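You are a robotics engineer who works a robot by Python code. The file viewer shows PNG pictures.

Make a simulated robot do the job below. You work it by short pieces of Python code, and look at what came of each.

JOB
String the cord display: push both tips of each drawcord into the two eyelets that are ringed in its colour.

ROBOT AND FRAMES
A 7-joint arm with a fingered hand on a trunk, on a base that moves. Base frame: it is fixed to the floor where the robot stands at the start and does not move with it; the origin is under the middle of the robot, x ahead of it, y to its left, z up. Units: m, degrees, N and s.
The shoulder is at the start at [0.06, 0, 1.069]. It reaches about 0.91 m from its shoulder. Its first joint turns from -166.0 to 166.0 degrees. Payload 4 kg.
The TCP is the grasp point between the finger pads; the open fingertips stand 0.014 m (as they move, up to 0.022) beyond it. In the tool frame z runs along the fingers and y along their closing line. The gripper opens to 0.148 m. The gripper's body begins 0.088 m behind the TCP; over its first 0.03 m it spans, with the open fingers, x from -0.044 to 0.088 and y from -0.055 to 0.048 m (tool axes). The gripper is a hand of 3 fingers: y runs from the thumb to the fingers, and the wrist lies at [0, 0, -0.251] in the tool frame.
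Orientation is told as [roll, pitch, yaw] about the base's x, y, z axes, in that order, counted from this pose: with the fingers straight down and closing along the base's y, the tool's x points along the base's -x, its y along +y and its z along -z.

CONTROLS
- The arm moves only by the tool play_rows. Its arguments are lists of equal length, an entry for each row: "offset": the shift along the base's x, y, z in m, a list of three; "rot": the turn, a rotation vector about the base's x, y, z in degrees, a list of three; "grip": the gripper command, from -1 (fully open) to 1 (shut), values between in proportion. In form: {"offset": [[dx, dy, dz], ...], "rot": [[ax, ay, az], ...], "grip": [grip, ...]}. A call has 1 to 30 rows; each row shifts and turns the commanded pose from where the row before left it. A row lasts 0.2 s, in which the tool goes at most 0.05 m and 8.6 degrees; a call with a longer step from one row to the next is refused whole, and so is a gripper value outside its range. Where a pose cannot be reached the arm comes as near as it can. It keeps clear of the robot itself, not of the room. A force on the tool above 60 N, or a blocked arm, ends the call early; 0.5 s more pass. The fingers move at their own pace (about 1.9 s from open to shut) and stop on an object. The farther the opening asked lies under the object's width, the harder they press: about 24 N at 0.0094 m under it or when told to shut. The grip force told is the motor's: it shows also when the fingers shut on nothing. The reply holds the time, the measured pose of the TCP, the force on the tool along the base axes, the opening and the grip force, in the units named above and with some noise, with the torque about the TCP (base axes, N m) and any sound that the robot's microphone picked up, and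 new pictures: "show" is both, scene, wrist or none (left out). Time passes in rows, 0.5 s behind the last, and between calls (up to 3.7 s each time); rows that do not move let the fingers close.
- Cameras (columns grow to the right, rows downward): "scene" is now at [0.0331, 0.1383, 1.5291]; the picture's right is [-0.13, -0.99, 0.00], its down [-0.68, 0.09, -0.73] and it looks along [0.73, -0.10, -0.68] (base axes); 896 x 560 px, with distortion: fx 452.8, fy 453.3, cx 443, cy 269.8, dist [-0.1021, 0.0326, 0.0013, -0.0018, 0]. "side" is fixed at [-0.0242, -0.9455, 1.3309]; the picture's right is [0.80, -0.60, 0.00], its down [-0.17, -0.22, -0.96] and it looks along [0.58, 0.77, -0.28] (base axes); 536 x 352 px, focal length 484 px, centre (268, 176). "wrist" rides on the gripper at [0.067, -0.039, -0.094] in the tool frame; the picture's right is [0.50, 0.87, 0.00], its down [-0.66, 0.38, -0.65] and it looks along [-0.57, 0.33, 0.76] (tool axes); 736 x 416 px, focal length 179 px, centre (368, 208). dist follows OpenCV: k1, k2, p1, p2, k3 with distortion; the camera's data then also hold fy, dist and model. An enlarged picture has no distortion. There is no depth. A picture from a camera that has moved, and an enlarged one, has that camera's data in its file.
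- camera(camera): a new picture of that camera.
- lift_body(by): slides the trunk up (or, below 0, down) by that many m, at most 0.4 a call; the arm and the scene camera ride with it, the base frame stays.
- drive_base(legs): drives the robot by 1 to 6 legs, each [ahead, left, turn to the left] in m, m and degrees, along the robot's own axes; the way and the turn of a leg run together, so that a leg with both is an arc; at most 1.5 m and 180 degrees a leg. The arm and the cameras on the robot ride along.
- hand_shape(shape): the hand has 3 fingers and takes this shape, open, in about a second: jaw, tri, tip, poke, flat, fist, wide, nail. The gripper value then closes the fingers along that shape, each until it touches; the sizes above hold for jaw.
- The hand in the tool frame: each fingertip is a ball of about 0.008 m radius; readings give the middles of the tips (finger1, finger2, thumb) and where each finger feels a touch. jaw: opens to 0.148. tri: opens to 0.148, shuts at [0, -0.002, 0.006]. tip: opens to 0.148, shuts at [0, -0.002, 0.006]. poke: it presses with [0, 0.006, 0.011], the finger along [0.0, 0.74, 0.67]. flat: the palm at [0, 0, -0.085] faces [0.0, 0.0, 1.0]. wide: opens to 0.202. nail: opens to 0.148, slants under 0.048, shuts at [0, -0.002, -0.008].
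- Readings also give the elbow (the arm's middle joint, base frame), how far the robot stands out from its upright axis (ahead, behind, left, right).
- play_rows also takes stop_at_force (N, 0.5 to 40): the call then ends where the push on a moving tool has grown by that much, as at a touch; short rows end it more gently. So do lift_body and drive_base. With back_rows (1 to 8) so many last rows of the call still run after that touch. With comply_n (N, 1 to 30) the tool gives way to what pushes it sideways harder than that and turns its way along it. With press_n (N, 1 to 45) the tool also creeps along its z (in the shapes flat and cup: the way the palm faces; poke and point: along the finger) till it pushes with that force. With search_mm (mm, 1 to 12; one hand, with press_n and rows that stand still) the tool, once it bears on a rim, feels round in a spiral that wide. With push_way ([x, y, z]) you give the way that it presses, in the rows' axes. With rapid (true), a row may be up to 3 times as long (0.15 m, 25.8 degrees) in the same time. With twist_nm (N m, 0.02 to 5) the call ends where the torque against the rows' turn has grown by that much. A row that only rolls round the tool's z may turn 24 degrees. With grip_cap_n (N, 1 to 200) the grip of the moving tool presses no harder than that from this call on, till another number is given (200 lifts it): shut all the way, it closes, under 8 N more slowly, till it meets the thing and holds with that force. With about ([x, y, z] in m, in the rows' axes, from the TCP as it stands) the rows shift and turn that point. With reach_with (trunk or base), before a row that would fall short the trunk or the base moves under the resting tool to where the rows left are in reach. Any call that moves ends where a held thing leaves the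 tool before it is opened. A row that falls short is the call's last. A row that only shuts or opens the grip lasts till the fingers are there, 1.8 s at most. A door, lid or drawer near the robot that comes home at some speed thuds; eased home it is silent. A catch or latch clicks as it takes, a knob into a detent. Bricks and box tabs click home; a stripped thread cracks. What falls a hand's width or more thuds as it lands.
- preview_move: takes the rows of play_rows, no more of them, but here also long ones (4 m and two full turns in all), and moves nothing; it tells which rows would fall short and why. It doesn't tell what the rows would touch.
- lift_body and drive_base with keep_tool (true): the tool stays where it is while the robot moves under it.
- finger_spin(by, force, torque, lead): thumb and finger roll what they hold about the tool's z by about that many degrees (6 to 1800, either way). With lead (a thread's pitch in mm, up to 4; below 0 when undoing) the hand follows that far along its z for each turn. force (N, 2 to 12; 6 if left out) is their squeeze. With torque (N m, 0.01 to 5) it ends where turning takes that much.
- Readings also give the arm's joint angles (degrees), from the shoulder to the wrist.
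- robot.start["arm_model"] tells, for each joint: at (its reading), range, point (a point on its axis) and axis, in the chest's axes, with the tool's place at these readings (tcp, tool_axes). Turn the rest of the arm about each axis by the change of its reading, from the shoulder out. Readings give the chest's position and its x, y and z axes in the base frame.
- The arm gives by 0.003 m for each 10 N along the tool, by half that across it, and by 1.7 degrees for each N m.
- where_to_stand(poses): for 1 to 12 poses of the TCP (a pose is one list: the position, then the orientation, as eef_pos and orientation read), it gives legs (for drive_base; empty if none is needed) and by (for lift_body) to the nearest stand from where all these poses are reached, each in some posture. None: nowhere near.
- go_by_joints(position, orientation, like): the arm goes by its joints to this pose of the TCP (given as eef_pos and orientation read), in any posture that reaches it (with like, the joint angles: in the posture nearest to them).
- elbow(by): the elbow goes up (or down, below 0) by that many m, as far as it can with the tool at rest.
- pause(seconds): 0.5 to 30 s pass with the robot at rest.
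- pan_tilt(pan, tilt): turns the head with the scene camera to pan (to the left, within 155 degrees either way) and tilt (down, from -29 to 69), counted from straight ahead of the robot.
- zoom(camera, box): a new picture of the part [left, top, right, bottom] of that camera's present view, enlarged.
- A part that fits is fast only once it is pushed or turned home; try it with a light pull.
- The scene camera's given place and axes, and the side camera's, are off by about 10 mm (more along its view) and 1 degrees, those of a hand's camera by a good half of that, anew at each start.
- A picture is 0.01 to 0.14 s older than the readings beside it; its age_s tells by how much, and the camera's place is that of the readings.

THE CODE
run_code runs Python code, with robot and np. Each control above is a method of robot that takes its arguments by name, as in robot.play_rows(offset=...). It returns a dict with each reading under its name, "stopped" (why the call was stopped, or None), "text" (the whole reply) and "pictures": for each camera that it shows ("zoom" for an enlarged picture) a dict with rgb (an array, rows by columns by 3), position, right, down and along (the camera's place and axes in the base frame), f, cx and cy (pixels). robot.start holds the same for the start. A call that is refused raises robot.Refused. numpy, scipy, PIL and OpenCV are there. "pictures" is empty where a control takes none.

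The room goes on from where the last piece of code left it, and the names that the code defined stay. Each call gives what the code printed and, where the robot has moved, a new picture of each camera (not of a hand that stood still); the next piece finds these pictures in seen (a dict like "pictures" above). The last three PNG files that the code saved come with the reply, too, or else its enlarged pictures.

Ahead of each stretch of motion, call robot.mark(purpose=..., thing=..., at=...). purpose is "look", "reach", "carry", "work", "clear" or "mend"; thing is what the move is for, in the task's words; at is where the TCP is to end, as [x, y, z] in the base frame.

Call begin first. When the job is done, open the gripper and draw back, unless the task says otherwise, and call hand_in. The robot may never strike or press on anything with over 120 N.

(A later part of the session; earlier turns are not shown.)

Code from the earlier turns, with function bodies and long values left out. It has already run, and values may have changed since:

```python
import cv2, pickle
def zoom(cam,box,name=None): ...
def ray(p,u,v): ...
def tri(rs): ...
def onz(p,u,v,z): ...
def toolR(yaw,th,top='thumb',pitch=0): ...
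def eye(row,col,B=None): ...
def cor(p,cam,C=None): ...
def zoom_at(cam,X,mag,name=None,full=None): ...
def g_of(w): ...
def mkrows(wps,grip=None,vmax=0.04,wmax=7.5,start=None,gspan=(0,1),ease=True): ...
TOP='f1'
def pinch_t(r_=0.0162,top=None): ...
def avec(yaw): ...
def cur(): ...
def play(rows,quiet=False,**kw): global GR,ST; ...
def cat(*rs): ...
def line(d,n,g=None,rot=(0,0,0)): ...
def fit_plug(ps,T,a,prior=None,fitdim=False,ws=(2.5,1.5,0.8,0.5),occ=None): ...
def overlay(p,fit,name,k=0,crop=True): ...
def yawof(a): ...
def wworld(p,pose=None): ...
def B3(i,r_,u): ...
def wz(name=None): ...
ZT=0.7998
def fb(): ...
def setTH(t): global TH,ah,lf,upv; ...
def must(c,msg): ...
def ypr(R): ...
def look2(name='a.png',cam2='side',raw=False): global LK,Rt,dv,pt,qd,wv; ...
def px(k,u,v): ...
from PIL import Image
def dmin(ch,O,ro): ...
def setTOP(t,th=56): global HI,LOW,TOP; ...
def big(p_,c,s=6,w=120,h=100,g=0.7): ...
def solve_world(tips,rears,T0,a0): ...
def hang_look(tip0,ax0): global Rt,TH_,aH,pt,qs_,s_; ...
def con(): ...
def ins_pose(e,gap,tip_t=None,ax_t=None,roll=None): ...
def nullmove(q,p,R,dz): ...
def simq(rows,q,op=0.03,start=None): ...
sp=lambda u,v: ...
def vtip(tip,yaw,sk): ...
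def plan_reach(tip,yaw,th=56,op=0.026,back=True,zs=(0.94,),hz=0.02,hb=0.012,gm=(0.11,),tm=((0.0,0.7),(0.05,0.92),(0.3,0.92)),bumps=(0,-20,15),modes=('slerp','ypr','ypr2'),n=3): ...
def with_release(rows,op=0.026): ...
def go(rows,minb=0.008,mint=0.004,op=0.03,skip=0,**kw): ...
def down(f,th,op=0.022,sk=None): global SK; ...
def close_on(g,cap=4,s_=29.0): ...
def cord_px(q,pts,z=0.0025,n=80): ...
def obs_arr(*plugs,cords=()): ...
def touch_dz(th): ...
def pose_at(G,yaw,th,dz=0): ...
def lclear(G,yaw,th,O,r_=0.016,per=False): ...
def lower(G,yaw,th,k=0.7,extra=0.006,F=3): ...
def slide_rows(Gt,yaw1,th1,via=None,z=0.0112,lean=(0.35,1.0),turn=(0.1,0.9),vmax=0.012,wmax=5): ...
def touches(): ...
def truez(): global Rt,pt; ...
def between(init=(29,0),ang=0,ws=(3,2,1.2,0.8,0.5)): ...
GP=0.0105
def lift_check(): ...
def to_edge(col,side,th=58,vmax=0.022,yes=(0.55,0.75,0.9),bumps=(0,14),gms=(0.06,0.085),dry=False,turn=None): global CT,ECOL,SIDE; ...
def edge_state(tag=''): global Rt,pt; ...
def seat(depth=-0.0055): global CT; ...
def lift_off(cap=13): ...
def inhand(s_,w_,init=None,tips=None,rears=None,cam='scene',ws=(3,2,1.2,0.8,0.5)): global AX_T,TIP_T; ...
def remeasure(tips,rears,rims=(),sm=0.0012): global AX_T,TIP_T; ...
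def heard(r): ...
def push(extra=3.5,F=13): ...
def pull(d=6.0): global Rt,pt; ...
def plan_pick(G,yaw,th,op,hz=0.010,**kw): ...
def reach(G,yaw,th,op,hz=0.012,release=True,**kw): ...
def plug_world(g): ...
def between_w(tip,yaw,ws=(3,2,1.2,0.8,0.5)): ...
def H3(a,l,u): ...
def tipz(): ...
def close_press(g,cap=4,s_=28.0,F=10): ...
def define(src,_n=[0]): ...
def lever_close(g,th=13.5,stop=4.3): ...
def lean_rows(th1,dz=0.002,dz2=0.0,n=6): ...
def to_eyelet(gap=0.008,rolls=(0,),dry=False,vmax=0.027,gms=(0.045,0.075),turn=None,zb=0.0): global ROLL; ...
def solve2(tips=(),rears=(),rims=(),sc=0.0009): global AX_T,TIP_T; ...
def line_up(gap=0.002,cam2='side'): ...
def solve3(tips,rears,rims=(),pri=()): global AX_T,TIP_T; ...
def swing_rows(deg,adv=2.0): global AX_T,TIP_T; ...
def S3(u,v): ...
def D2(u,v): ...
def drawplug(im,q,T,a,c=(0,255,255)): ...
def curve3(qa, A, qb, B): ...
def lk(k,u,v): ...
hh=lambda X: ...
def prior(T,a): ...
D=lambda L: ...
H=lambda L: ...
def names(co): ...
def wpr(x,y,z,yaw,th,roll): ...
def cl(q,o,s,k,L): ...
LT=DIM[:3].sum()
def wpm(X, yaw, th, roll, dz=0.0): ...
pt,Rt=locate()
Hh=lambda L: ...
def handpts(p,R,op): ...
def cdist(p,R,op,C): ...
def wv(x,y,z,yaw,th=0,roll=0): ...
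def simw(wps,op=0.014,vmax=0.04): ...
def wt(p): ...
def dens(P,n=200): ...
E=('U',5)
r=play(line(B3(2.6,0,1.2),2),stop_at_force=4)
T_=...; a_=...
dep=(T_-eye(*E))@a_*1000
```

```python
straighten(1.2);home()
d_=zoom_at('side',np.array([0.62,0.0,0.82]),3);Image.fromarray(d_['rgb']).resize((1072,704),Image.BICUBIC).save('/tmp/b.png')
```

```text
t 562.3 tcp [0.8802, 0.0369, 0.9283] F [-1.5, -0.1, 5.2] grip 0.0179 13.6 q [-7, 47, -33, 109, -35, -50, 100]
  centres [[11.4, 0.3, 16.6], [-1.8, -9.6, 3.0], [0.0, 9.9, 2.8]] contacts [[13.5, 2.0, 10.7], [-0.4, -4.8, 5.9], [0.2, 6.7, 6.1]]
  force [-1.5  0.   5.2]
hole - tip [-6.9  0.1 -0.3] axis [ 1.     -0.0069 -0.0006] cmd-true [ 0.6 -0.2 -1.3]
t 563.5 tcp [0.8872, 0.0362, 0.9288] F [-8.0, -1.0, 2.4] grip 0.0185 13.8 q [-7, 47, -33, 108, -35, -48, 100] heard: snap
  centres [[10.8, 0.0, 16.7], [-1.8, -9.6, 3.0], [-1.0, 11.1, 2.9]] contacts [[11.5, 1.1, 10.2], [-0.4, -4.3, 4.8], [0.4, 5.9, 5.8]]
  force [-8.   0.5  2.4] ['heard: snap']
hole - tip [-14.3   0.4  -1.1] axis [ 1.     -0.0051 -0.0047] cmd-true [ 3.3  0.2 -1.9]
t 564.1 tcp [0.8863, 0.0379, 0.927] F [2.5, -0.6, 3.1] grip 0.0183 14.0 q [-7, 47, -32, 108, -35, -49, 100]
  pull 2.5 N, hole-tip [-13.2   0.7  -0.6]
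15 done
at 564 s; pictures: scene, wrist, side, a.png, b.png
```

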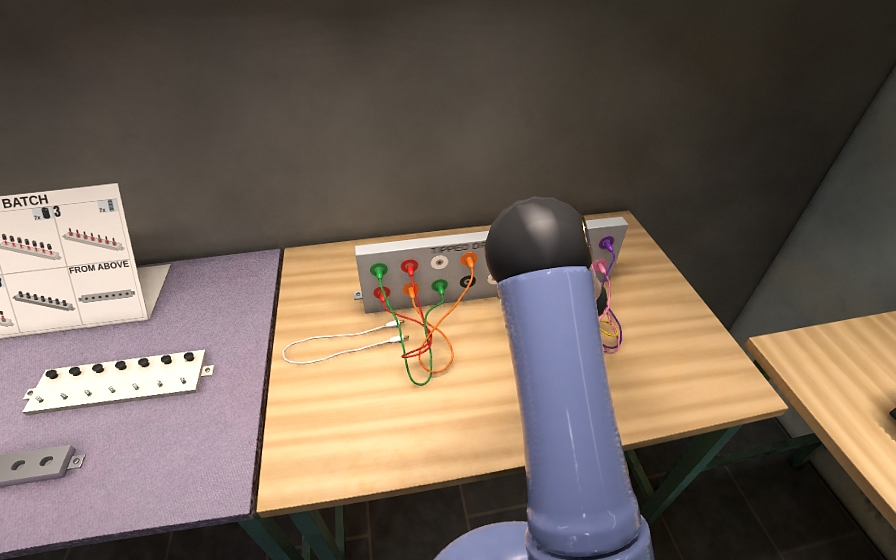

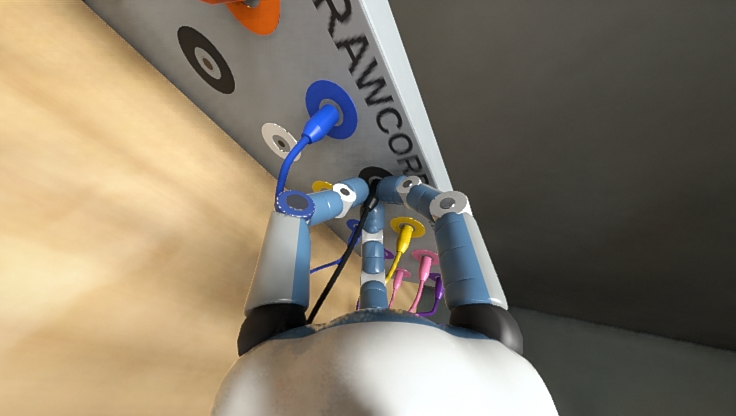

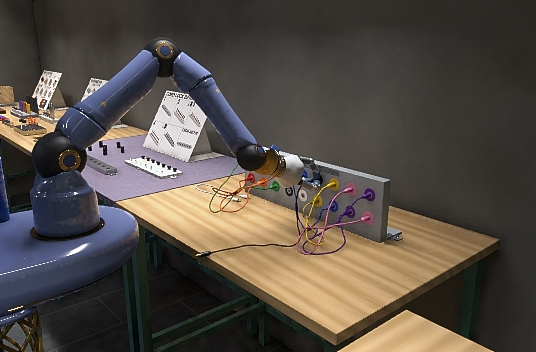

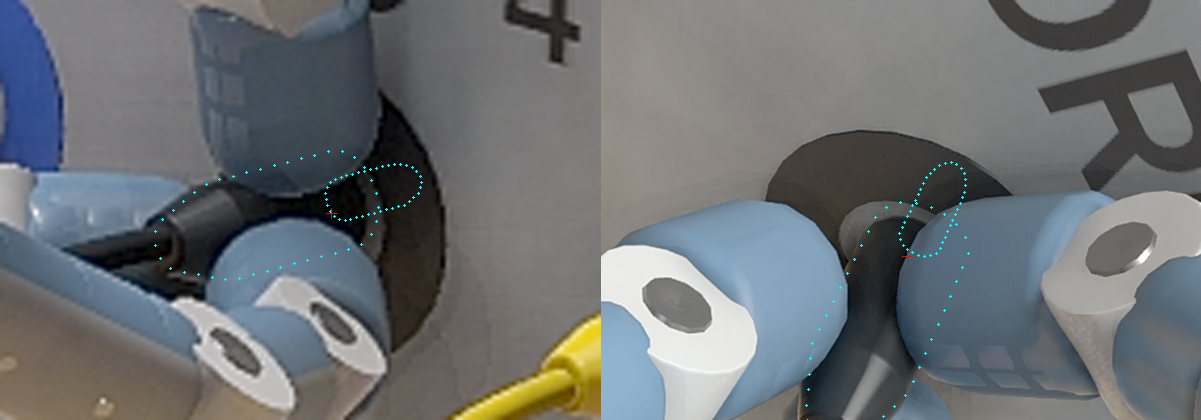

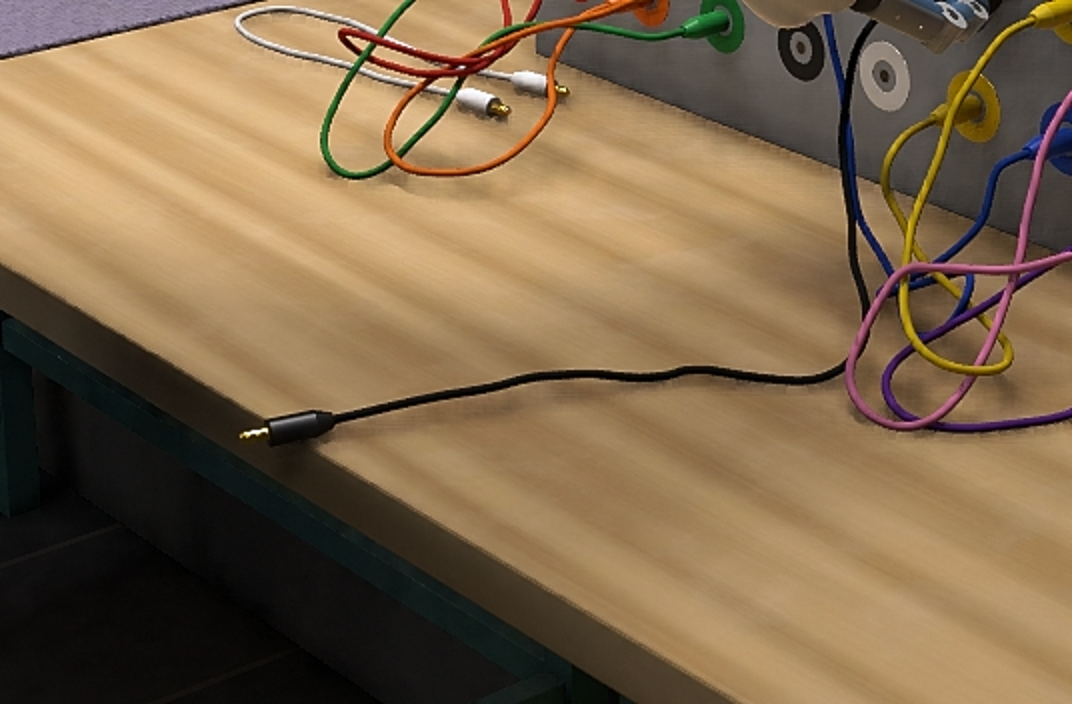

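```python
d_=zoom_at('side',np.array([0.56,0.0,0.805]),6);Image.fromarray(d_['rgb']).resize((1072,704),Image.BICUBIC).save('/tmp/b.png')
zs=zoom_at('scene',np.array([0.53,0.03,0.805]),4,'/tmp/a.png')
```

```text
at 564 s; pictures: b.png, a.png
```

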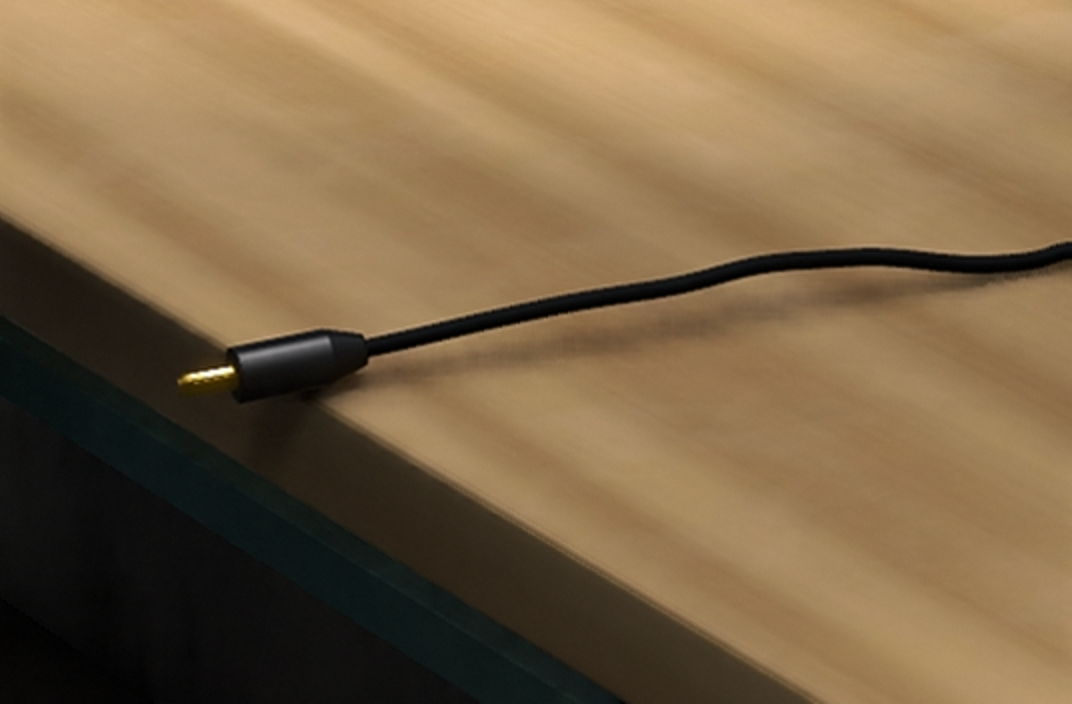

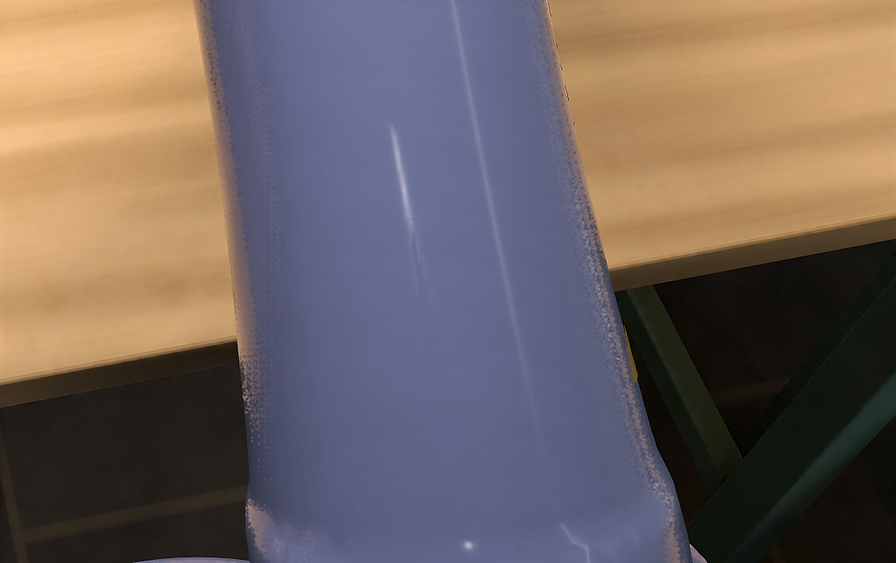

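```python
qd=cor(d_,'side')
for zt,zr in((0.0056,0.0056),(0.002,0.007),(0.0,0.008)):
    T2=onz(qd,*H([(178,383)])[0],ZT+zt);R2=onz(qd,*H([(369,348)])[0],ZT+zr);print(T2.round(4),R2.round(4),round(yawof(T2-R2),1),np.linalg.norm(T2-R2).round(4))
print([onz(qd,*H([uv])[0],ZT).round(4) for uv in[(0,215),(325,408),(810,700)]])
print([onz(qd,*H([uv])[0],ZT+h_).round(4) for uv,h_ in[((450,327),0.008),((550,305),0.0085),((800,262),0.008),((1000,265),0.002)]])
p,R=cur()
W=[(p+B3(-25,0,6),R),wp(0.81,0.04,0.955,20,62),wp(0.70,0.02,0.93,75,50),wp(0.59,-0.01,0.875,125,42),wp(0.545,0.0,0.835,142,40)]
Q=simw(W,0.014);print(Q[::2].round().astype(int))
```

```text
[0.4933 0.0309 0.8054] [0.533  0.0216 0.8054] 166.8 0.0408
[0.4968 0.0377 0.8018] [0.5315 0.019  0.8068] 151.7 0.0397
[0.4988 0.0414 0.7998] [0.5305 0.0171 0.8078] 142.5 0.0407
[array([0.5091, 0.1406, 0.7998]), array([0.5171, 0.0127, 0.7998]), array([ 0.5262, -0.1483,  0.7998])]
[array([0.5491, 0.0157, 0.8078]), array([0.571 , 0.0113, 0.8083]), array([ 0.6258, -0.0018,  0.8078]), array([ 0.6669, -0.0183,  0.8018])]
rows 20 board 0.021 table 0.025 ik True q6 49 margin 13 step 13
[[  -7   47  -32  108  -35  -49  100]
 [  -4   41  -34  116  -47  -55  100]
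 [   2   38  -36  114  -70  -64  104]
 [   7   41  -38  108  -86  -75  103]
 [  11   45  -38   99  -99  -85  100]
 [  13   49  -38   90 -109  -93   96]
 [  15   53  -38   83 -119  -99   87]
 [  15   55  -38   80 -128 -102   76]
 [  13   57  -39   80 -138 -100   64]
 [   9   56  -39   86 -147  -94   51]
 [   5   56  -38   93 -151  -85   43]]
at 564 s; pictures: none, as the robot has not moved
```

```python
W=[wp(0.81,0.04,0.955,22,62),wp(0.70,0.025,0.93,82,50),wp(0.59,0.012,0.875,140,42),wpm([0.545,0.0175,ZT+0.028],160,40,0)]
leave(W,op=0.014,op0=0.024,back=(-25,0,6),first=(1.2,0,0.5,0.0135),minb=-0.006,dry=True)
leave(W,op=0.014,op0=0.024,back=(-25,0,6),first=(1.2,0,0.5,0.0135),minb=-0.006);E=('L',3);setTH(40)
w_=zoom('wrist',[265,125,475,244]);d_=zoom_at('side',np.array([0.54,0.02,0.815]),6)
Image.fromarray((255*(w_['rgb']/255)**0.6).astype('uint8')).save('/tmp/a.png');Image.fromarray(d_['rgb']).resize((1072,704),Image.BICUBIC).save('/tmp/b.png')
```

```text
rows 23 board -0.003 table 0.014 ik True q6 49 margin 6 step 13 [  -1.   56.  -36.   94. -158.  -81.   36.]
  rows 23 clear board -0.003 table 0.014 ik True min|q6| 49 end [-1, 56, -36, 94, -158, -81, 36]
t 569.2 tcp [0.5476, 0.0161, 0.8364] F [-0.1, -0.2, 0.3] grip 0.0127 0.0 q [-8, 61, -48, 93, -150, -85, 29]
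  only 0 eyelets
  true z of tips [41.3, 28.1, 27.3] contacts [] cmd-true [-2.1  0.6 -1.5]
at 569 s; pictures: scene, wrist, side, a.png, b.png
```

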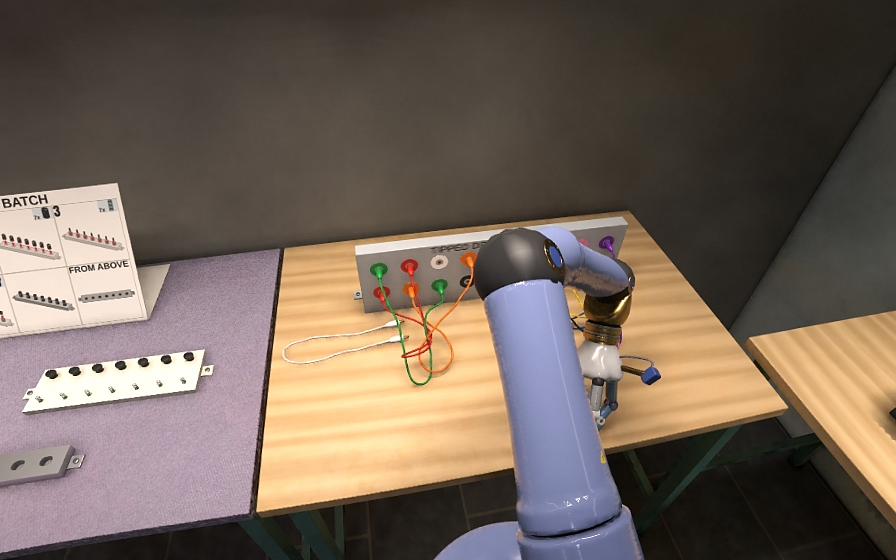

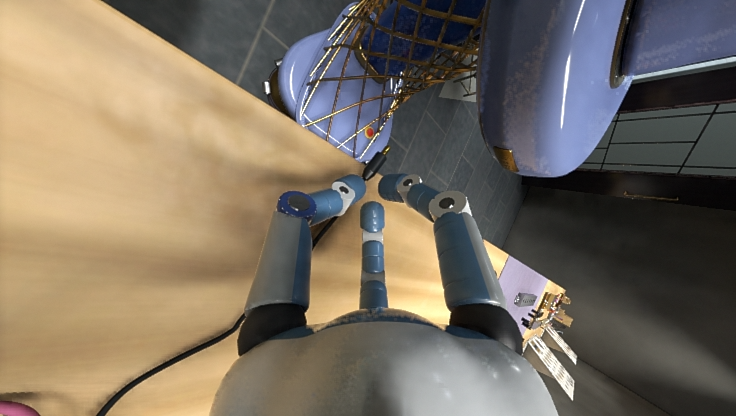

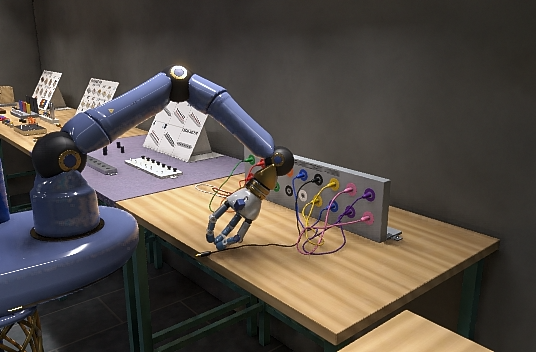

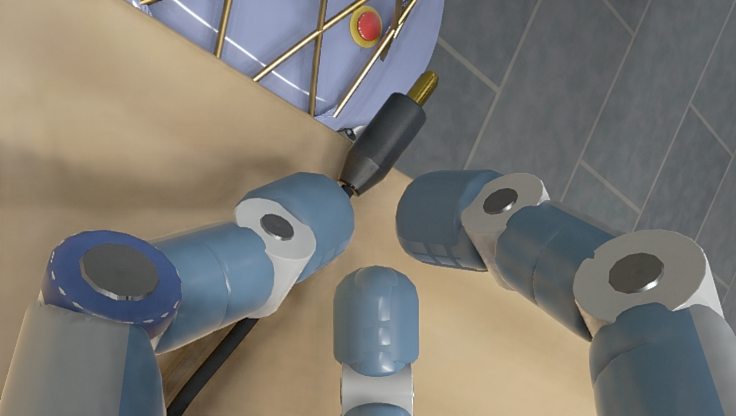

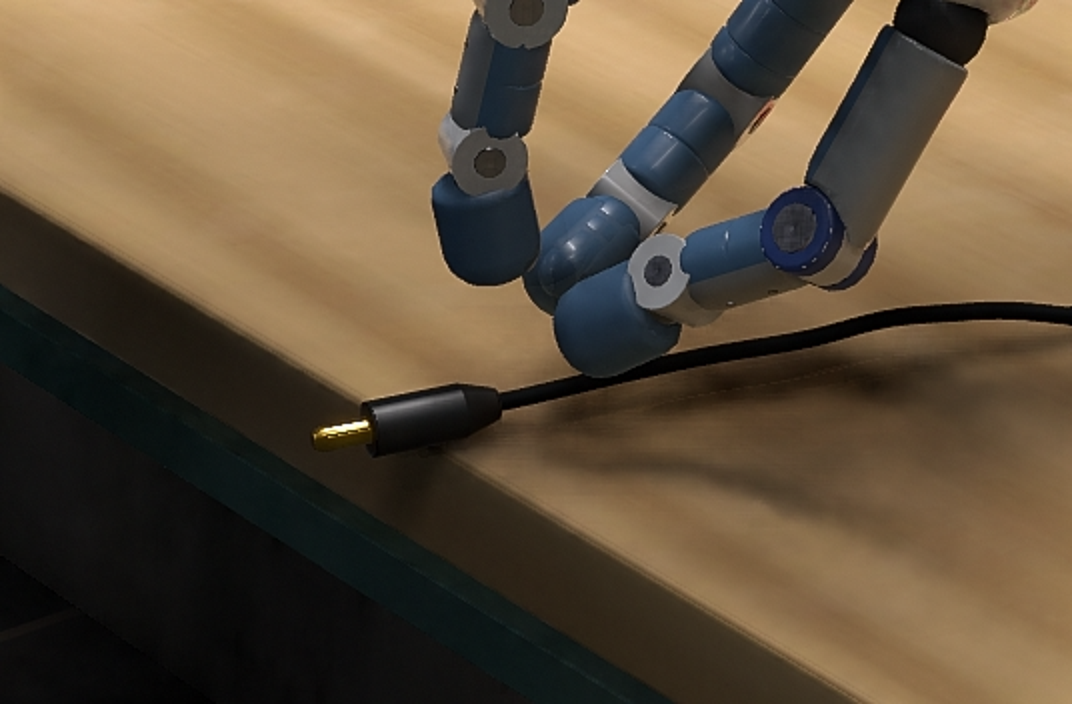

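```python
qw=wworld(w_,(pt,Rt));qd=cor(d_,'side')
T2,e=tri([ray(qw,435,72),ray(qd,*H([(311,440)])[0])]);print(T2,(T2[2]-ZT)*1000,e)
R2,e=tri([ray(qw,349,187),ray(qd,*H([(501,403)])[0])]);print(R2,(R2[2]-ZT)*1000,e,np.linalg.norm(T2-R2))
f=fit_plug([qd,qw],T2,(T2-R2)/np.linalg.norm(T2-R2),ws=(2,1.2,0.8,0.5));Rr=f['T']-LT*f['a'];print(f['T'],f['a'],yawof(f['a']),Rr,(Rr[2]-ZT)*1000,f['n'],f['inl'])
C=curve3(qw,[(246,322),(222,352),(198,382),(176,410)],qd,H([(520,399),(580,383),(690,358),(800,340),(880,319),(980,311)]))
ed=[onz(qw,*uv,ZT) for uv in[(110,0),(255,83),(405,175)]];print(np.round(ed,4),[onz(qd,*H([uv])[0],ZT).round(4) for uv in[(0,183),(460,462),(865,700)]])
Image.fromarray(np.hstack([cv2.resize(overlay(q_,f,None,k),(500,400)) for k,q_ in enumerate([qd,qw])])).save('/tmp/a.png')
```

```text
[0.4917 0.0285 0.8059] 6.067809532848467 [np.float64(9.865318778484141e-05), np.float64(9.865318778486602e-05)]
[0.5311 0.0194 0.8068] 6.959014892050641 [np.float64(0.0005160643853692661), np.float64(0.0005160643853692267)] 0.04046096248405773
[0.4922 0.029  0.8052] [-0.9765  0.2152 -0.0132] 167.5713088469575 [0.5312 0.0204 0.8057] 5.944959515128523 230 174
   (246, 322) [0.5727 0.0096 0.8089] h 9.1 e 0.1
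   (222, 352) [0.5816 0.0075 0.8086] h 8.8 e 0.1
   (198, 382) [0.5902 0.0056 0.8084] h 8.6 e 0.0
   (176, 410) [0.5982 0.0038 0.8084] h 8.6 e 0.0
[[ 0.5244 -0.0463  0.7998]
 [ 0.521  -0.0119  0.7998]
 [ 0.5176  0.0394  0.7998]] [array([0.507 , 0.2042, 0.7998]), array([0.5172, 0.0122, 0.7998]), array([ 0.5263, -0.1237,  0.7998])]
at 569 s; pictures: a.png
```

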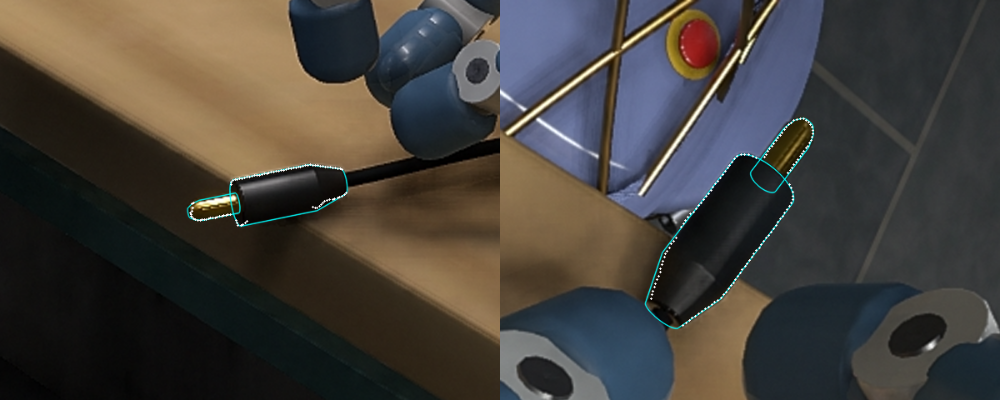

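```python
print(GP)
yw=167.5;T2=f['T'].copy();off_=cur()[0]-pt
def wlow(X,yaw,th,op):
    # pose with the middle of the two lower fingertips, at this opening, at X
    R=toolR(yaw,th,TOP);return (np.array(X)-R@pinch_t(0.008+op/2),R)
X=np.r_[(T2-0.029*avec(yw))[:2],ZT+0.0095]
tg=wlow(X+off_*0.5,yw,31,0.018)
rows=mkrows([wlow(X+off_*0.5+[0.006,-0.001,0.013],yw,34,0.018),wlow(X+off_*0.5+[0,0,0.005],yw,31,0.018)],vmax=0.008,wmax=5);rows['grip']=[g_of(0.022)]*len(rows['grip'])
robot.mark(purpose='reach',thing='black drawcord tip',at=tg[0].tolist())
go(rows,minb=0.01,mint=-0.002,op=0.022,grip_cap_n=4);setTH(31);con();truez()
w_=wz();Image.fromarray((255*(w_['rgb']/255)**0.6).astype('uint8')).save('/tmp/a.png')
d_=zoom_at('side',np.array([0.53,0.02,0.815]),6);Image.fromarray(d_['rgb']).resize((1072,704),Image.BICUBIC).save('/tmp/b.png')
print(midlow(),X)
```

```text
0.0105
  rows 6 clear board 0.165 table 0.003 ik True min|q6| 67 end [-14, 54, -49, 110, -149, -67, 21]
t 570.7 tcp [0.5143, 0.0228, 0.8237] F [-0.2, 1.0, -0.4] grip 0.0204 0.1 q [-16, 55, -52, 110, -146, -69, 18]
  centres [[23.2, 0.1, 14.0], [-1.5, -15.1, -0.7], [-1.1, 15.2, -0.9]] contacts []
  only 0 eyelets
  true z of tips [28.6, 13.9, 13.6] contacts [] cmd-true [ 0.8  0.9 -0.6]
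[0.5195 0.0219 0.8135] [0.5205 0.0227 0.8093]
at 571 s; pictures: scene, wrist, side, a.png, b.png
```

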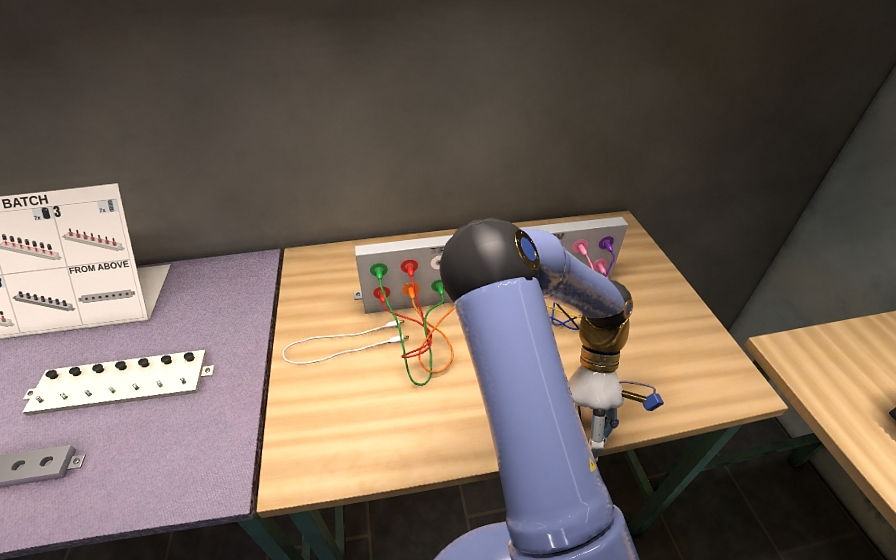

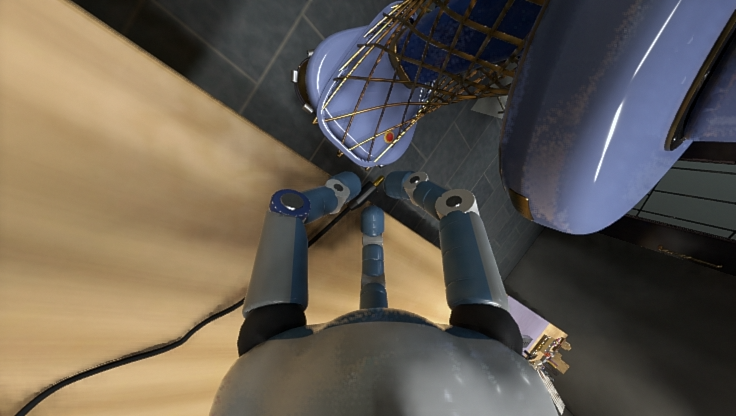

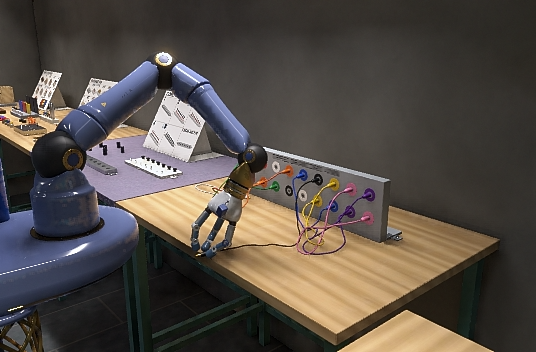

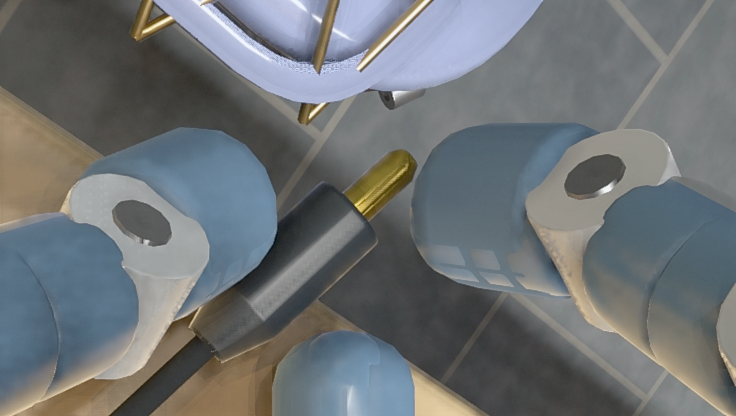

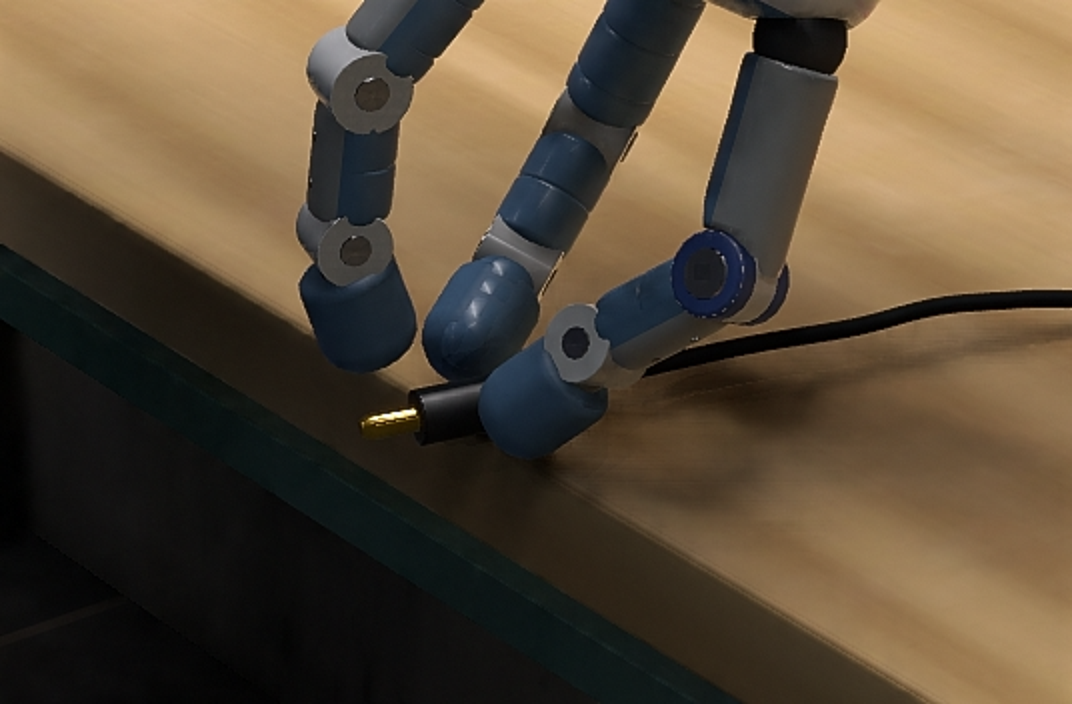

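```python
b_=-avec(yw)*0.0028+np.array([0,0.0005,0])
play(cat(line(b_+[0,0,-0.0046],2),line([0,0,-0.0016],1,g_of(GP)),line([0,0,0],1,g_of(GP))),grip_cap_n=4);con();truez();print(fb())
w_=wz();Image.fromarray((255*(w_['rgb']/255)**0.6).astype('uint8')).save('/tmp/a.png')
d_=zoom_at('side',np.array([0.53,0.02,0.815]),6);Image.fromarray(d_['rgb']).resize((1072,704),Image.BICUBIC).save('/tmp/b.png')
```

```text
t 571.7 tcp [0.5167, 0.0236, 0.8185] F [-2.7, -1.3, 3.7] grip 0.0123 3.8 q [-16, 56, -51, 109, -146, -69, 19]
  centres [[16.7, -0.1, 10.9], [0.3, -12.8, 0.9], [0.7, 11.2, 1.3]] contacts [[18.8, -2.7, 3.6], [0.8, -6.4, -0.2], [1.2, 7.4, -4.9]]
  only 0 eyelets
  true z of tips [20.3, 10.3, 10.7] contacts [13.1, 9.2, 4.5] cmd-true [ 0.4  0.5 -1.7]
[-2.8  1.1  3.7]
at 572 s; pictures: scene, wrist, side, a.png, b.png
```

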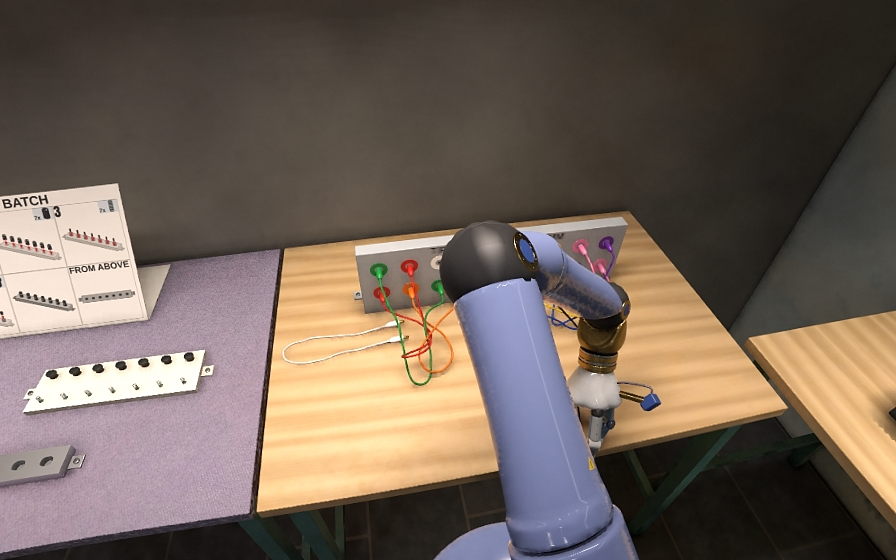

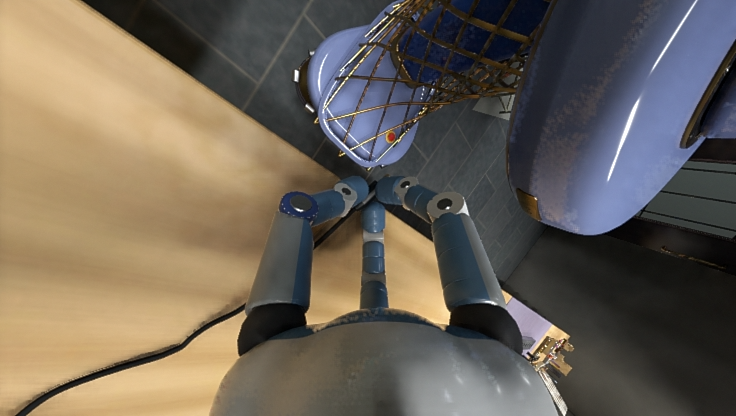

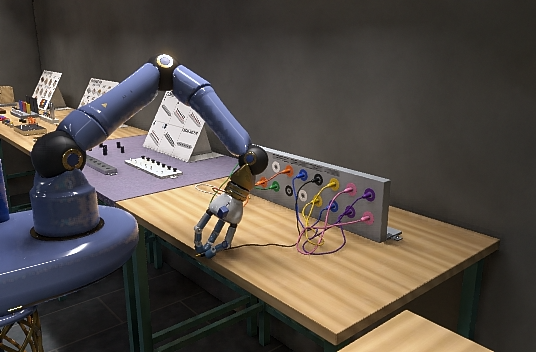

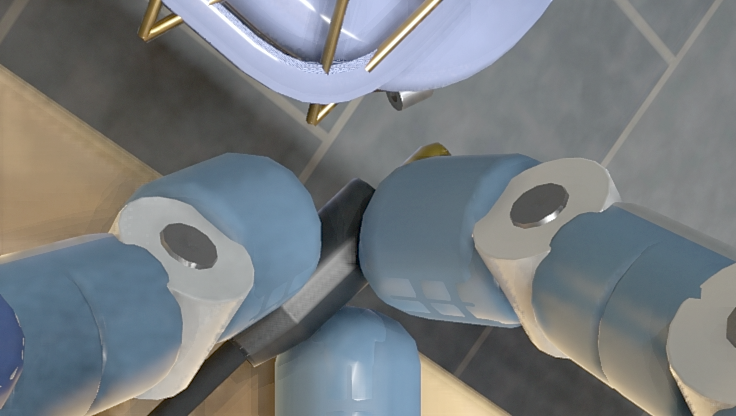

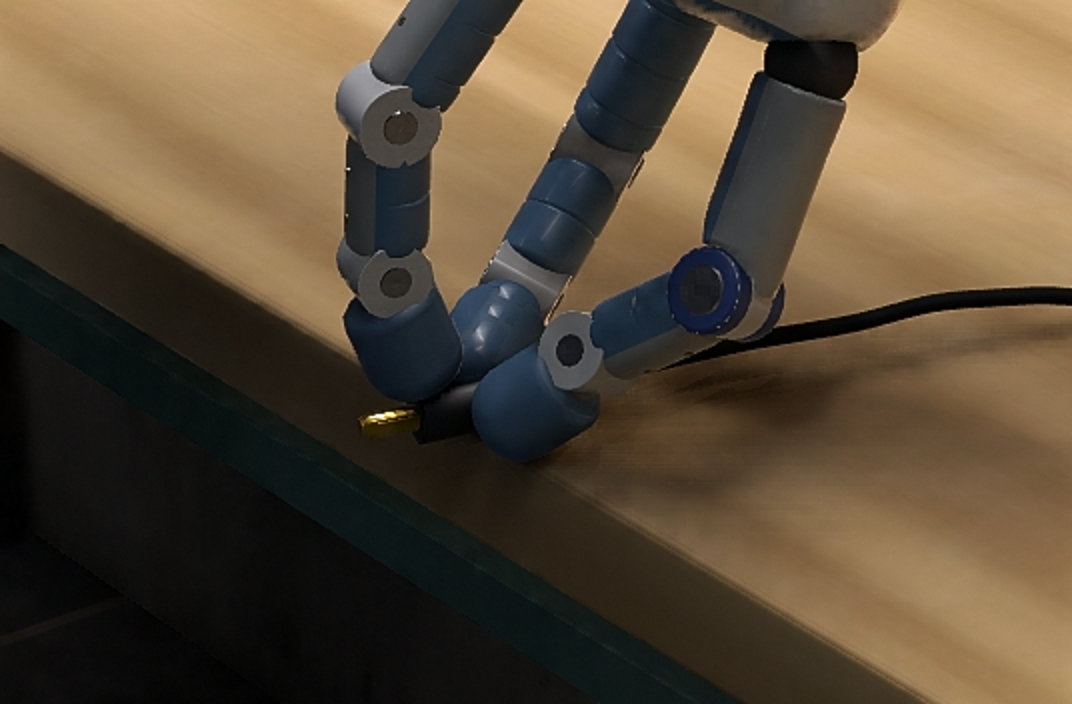

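```python
p,R=cur();X0=p+R@pinch_t(0.0135);print(X0)
zc=X0[2]+0.0024
W=[wlow([0.538,0.028,zc],163,31,0.011),wlow([0.565,0.07,zc],146,29,0.011)]
robot.mark(purpose='carry',thing='black drawcord tip, back onto the table',at=W[-1][0].tolist())
rows=cat(line([0,0,0.0022],1),mkrows(W,vmax=0.014,wmax=6,start=(p+[0,0,0.0022],R)))
go(rows,minb=0.01,mint=-0.004,op=0.012,grip_cap_n=4);setTH(29);con();truez();print(fb())
w_=wz();Image.fromarray((255*(w_['rgb']/255)**0.6).astype('uint8')).save('/tmp/a.png')
d_=zoom_at('side',np.array([0.60,0.04,0.815]),4);Image.fromarray(d_['rgb']).resize((1072,704),Image.BICUBIC).save('/tmp/b.png')
```

```text
[0.5207 0.0233 0.8083]
  rows 8 clear board 0.191 table 0.000 ik True min|q6| 69 end [-17, 57, -51, 106, -135, -75, 37]
t 573.6 tcp [0.5631, 0.0712, 0.8191] F [-0.3, 0.6, -0.6] grip 0.0121 2.7 q [-17, 57, -51, 106, -135, -75, 37]
  centres [[15.4, -0.4, 10.4], [0.3, -12.8, 0.9], [0.8, 11.2, 1.2]] contacts [[17.9, -2.9, 2.4], [0.9, -5.8, -1.3], [1.7, 4.0, -1.2]]
  only 0 eyelets
  true z of tips [20.8, 11.4, 11.7] contacts [12.9, 9.1, 9.3] cmd-true [ 0.1  0.2 -0.3]
[-0.3 -0.6 -0.6]
at 574 s; pictures: scene, wrist, side, a.png, b.png
```

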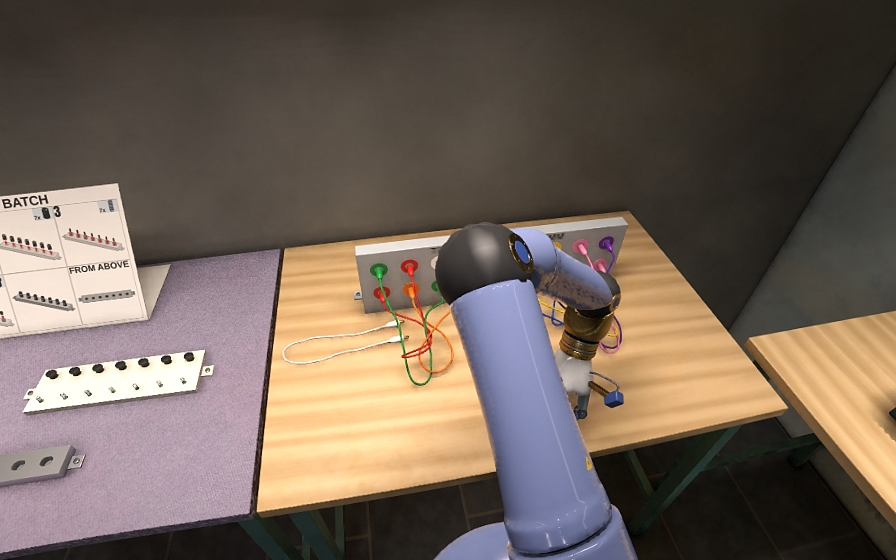

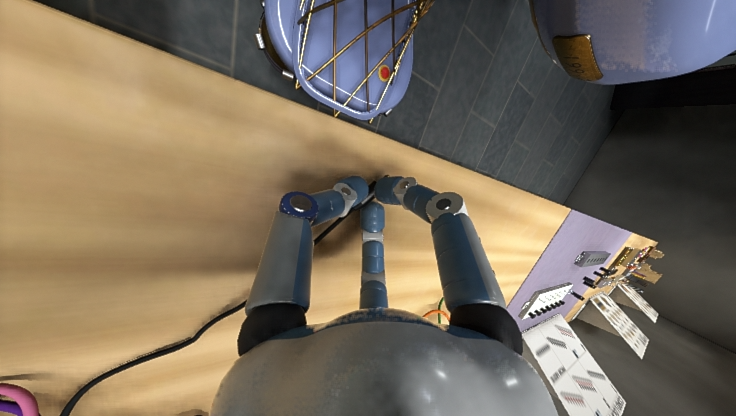

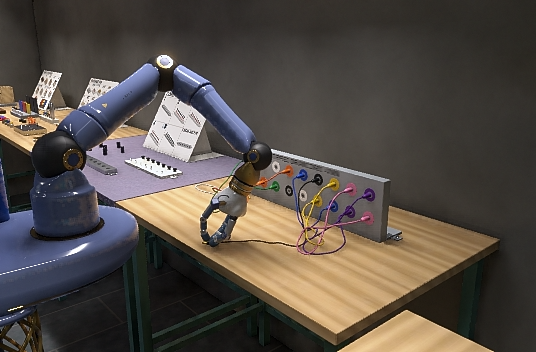

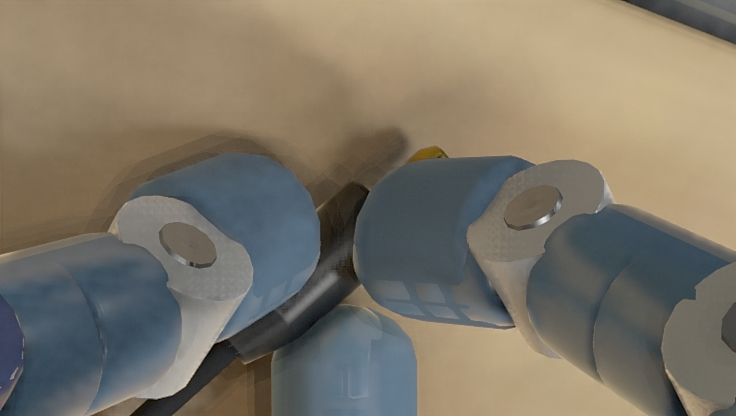

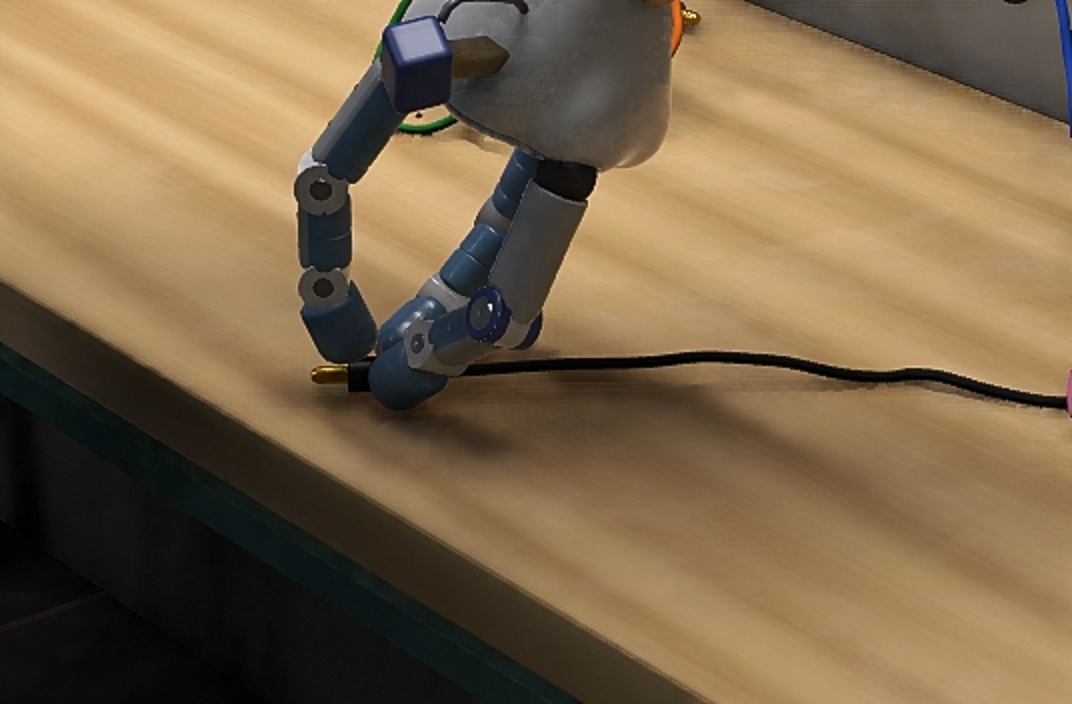

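```python
p,R=cur();yw=ypr(R)[0];X0=p+R@pinch_t(0.0135);X1=X0-avec(yw)*0.002;X1[2]=X0[2]+0.0002
robot.mark(purpose='reach',thing='black drawcord tip',at=wlow(X1,yw,13.5,0.018)[0].tolist())
tg=wlow(X1,yw,13.5,0.018);rows=mkrows([tg],vmax=0.006,wmax=6,ease=False);rows['grip']=[g_of(0.019)]*len(rows['grip'])
rows=cat(line([0,0,0],1,g_of(0.019)),rows)
go(rows,minb=0.01,mint=-0.004,op=0.019,grip_cap_n=4);setTH(13.5);con();truez();print(fb())
g=fit_below(midlow()+avec(yw)*0.0305,yw,gamma=0.6)
d_=zoom_at('side',np.array([0.56,0.07,0.815]),6);Image.fromarray(d_['rgb']).resize((1072,704),Image.BICUBIC).save('/tmp/b.png')
```

```text
rows 4 clear board 0.193 table -0.000 ik True min|q6| 57 end [-26, 48, -55, 120, -129, -57, 32]
t 575.5 tcp [0.5618, 0.0717, 0.8194] F [-0.7, 1.0, 1.5] grip 0.0184 0.0 q [-25, 48, -55, 120, -129, -57, 32]
  centres [[24.0, 0.1, 5.0], [-1.0, -14.0, -0.6], [0.4, 14.6, -0.5]] contacts [[22.0, 0.4, -3.6]]
  only 0 eyelets
  true z of tips [17.2, 11.6, 11.6] contacts [8.6] cmd-true [-0.5  0.3 -1. ]
[-0.6 -1.   1.5]
tip [30.1 -0.1 -6.5] at 27 [ 3.2 -1.9 -6.5] yaw 3.7 pitch -0.0 54 42
at 576 s; pictures: scene, wrist, side, a.png, b.png
```

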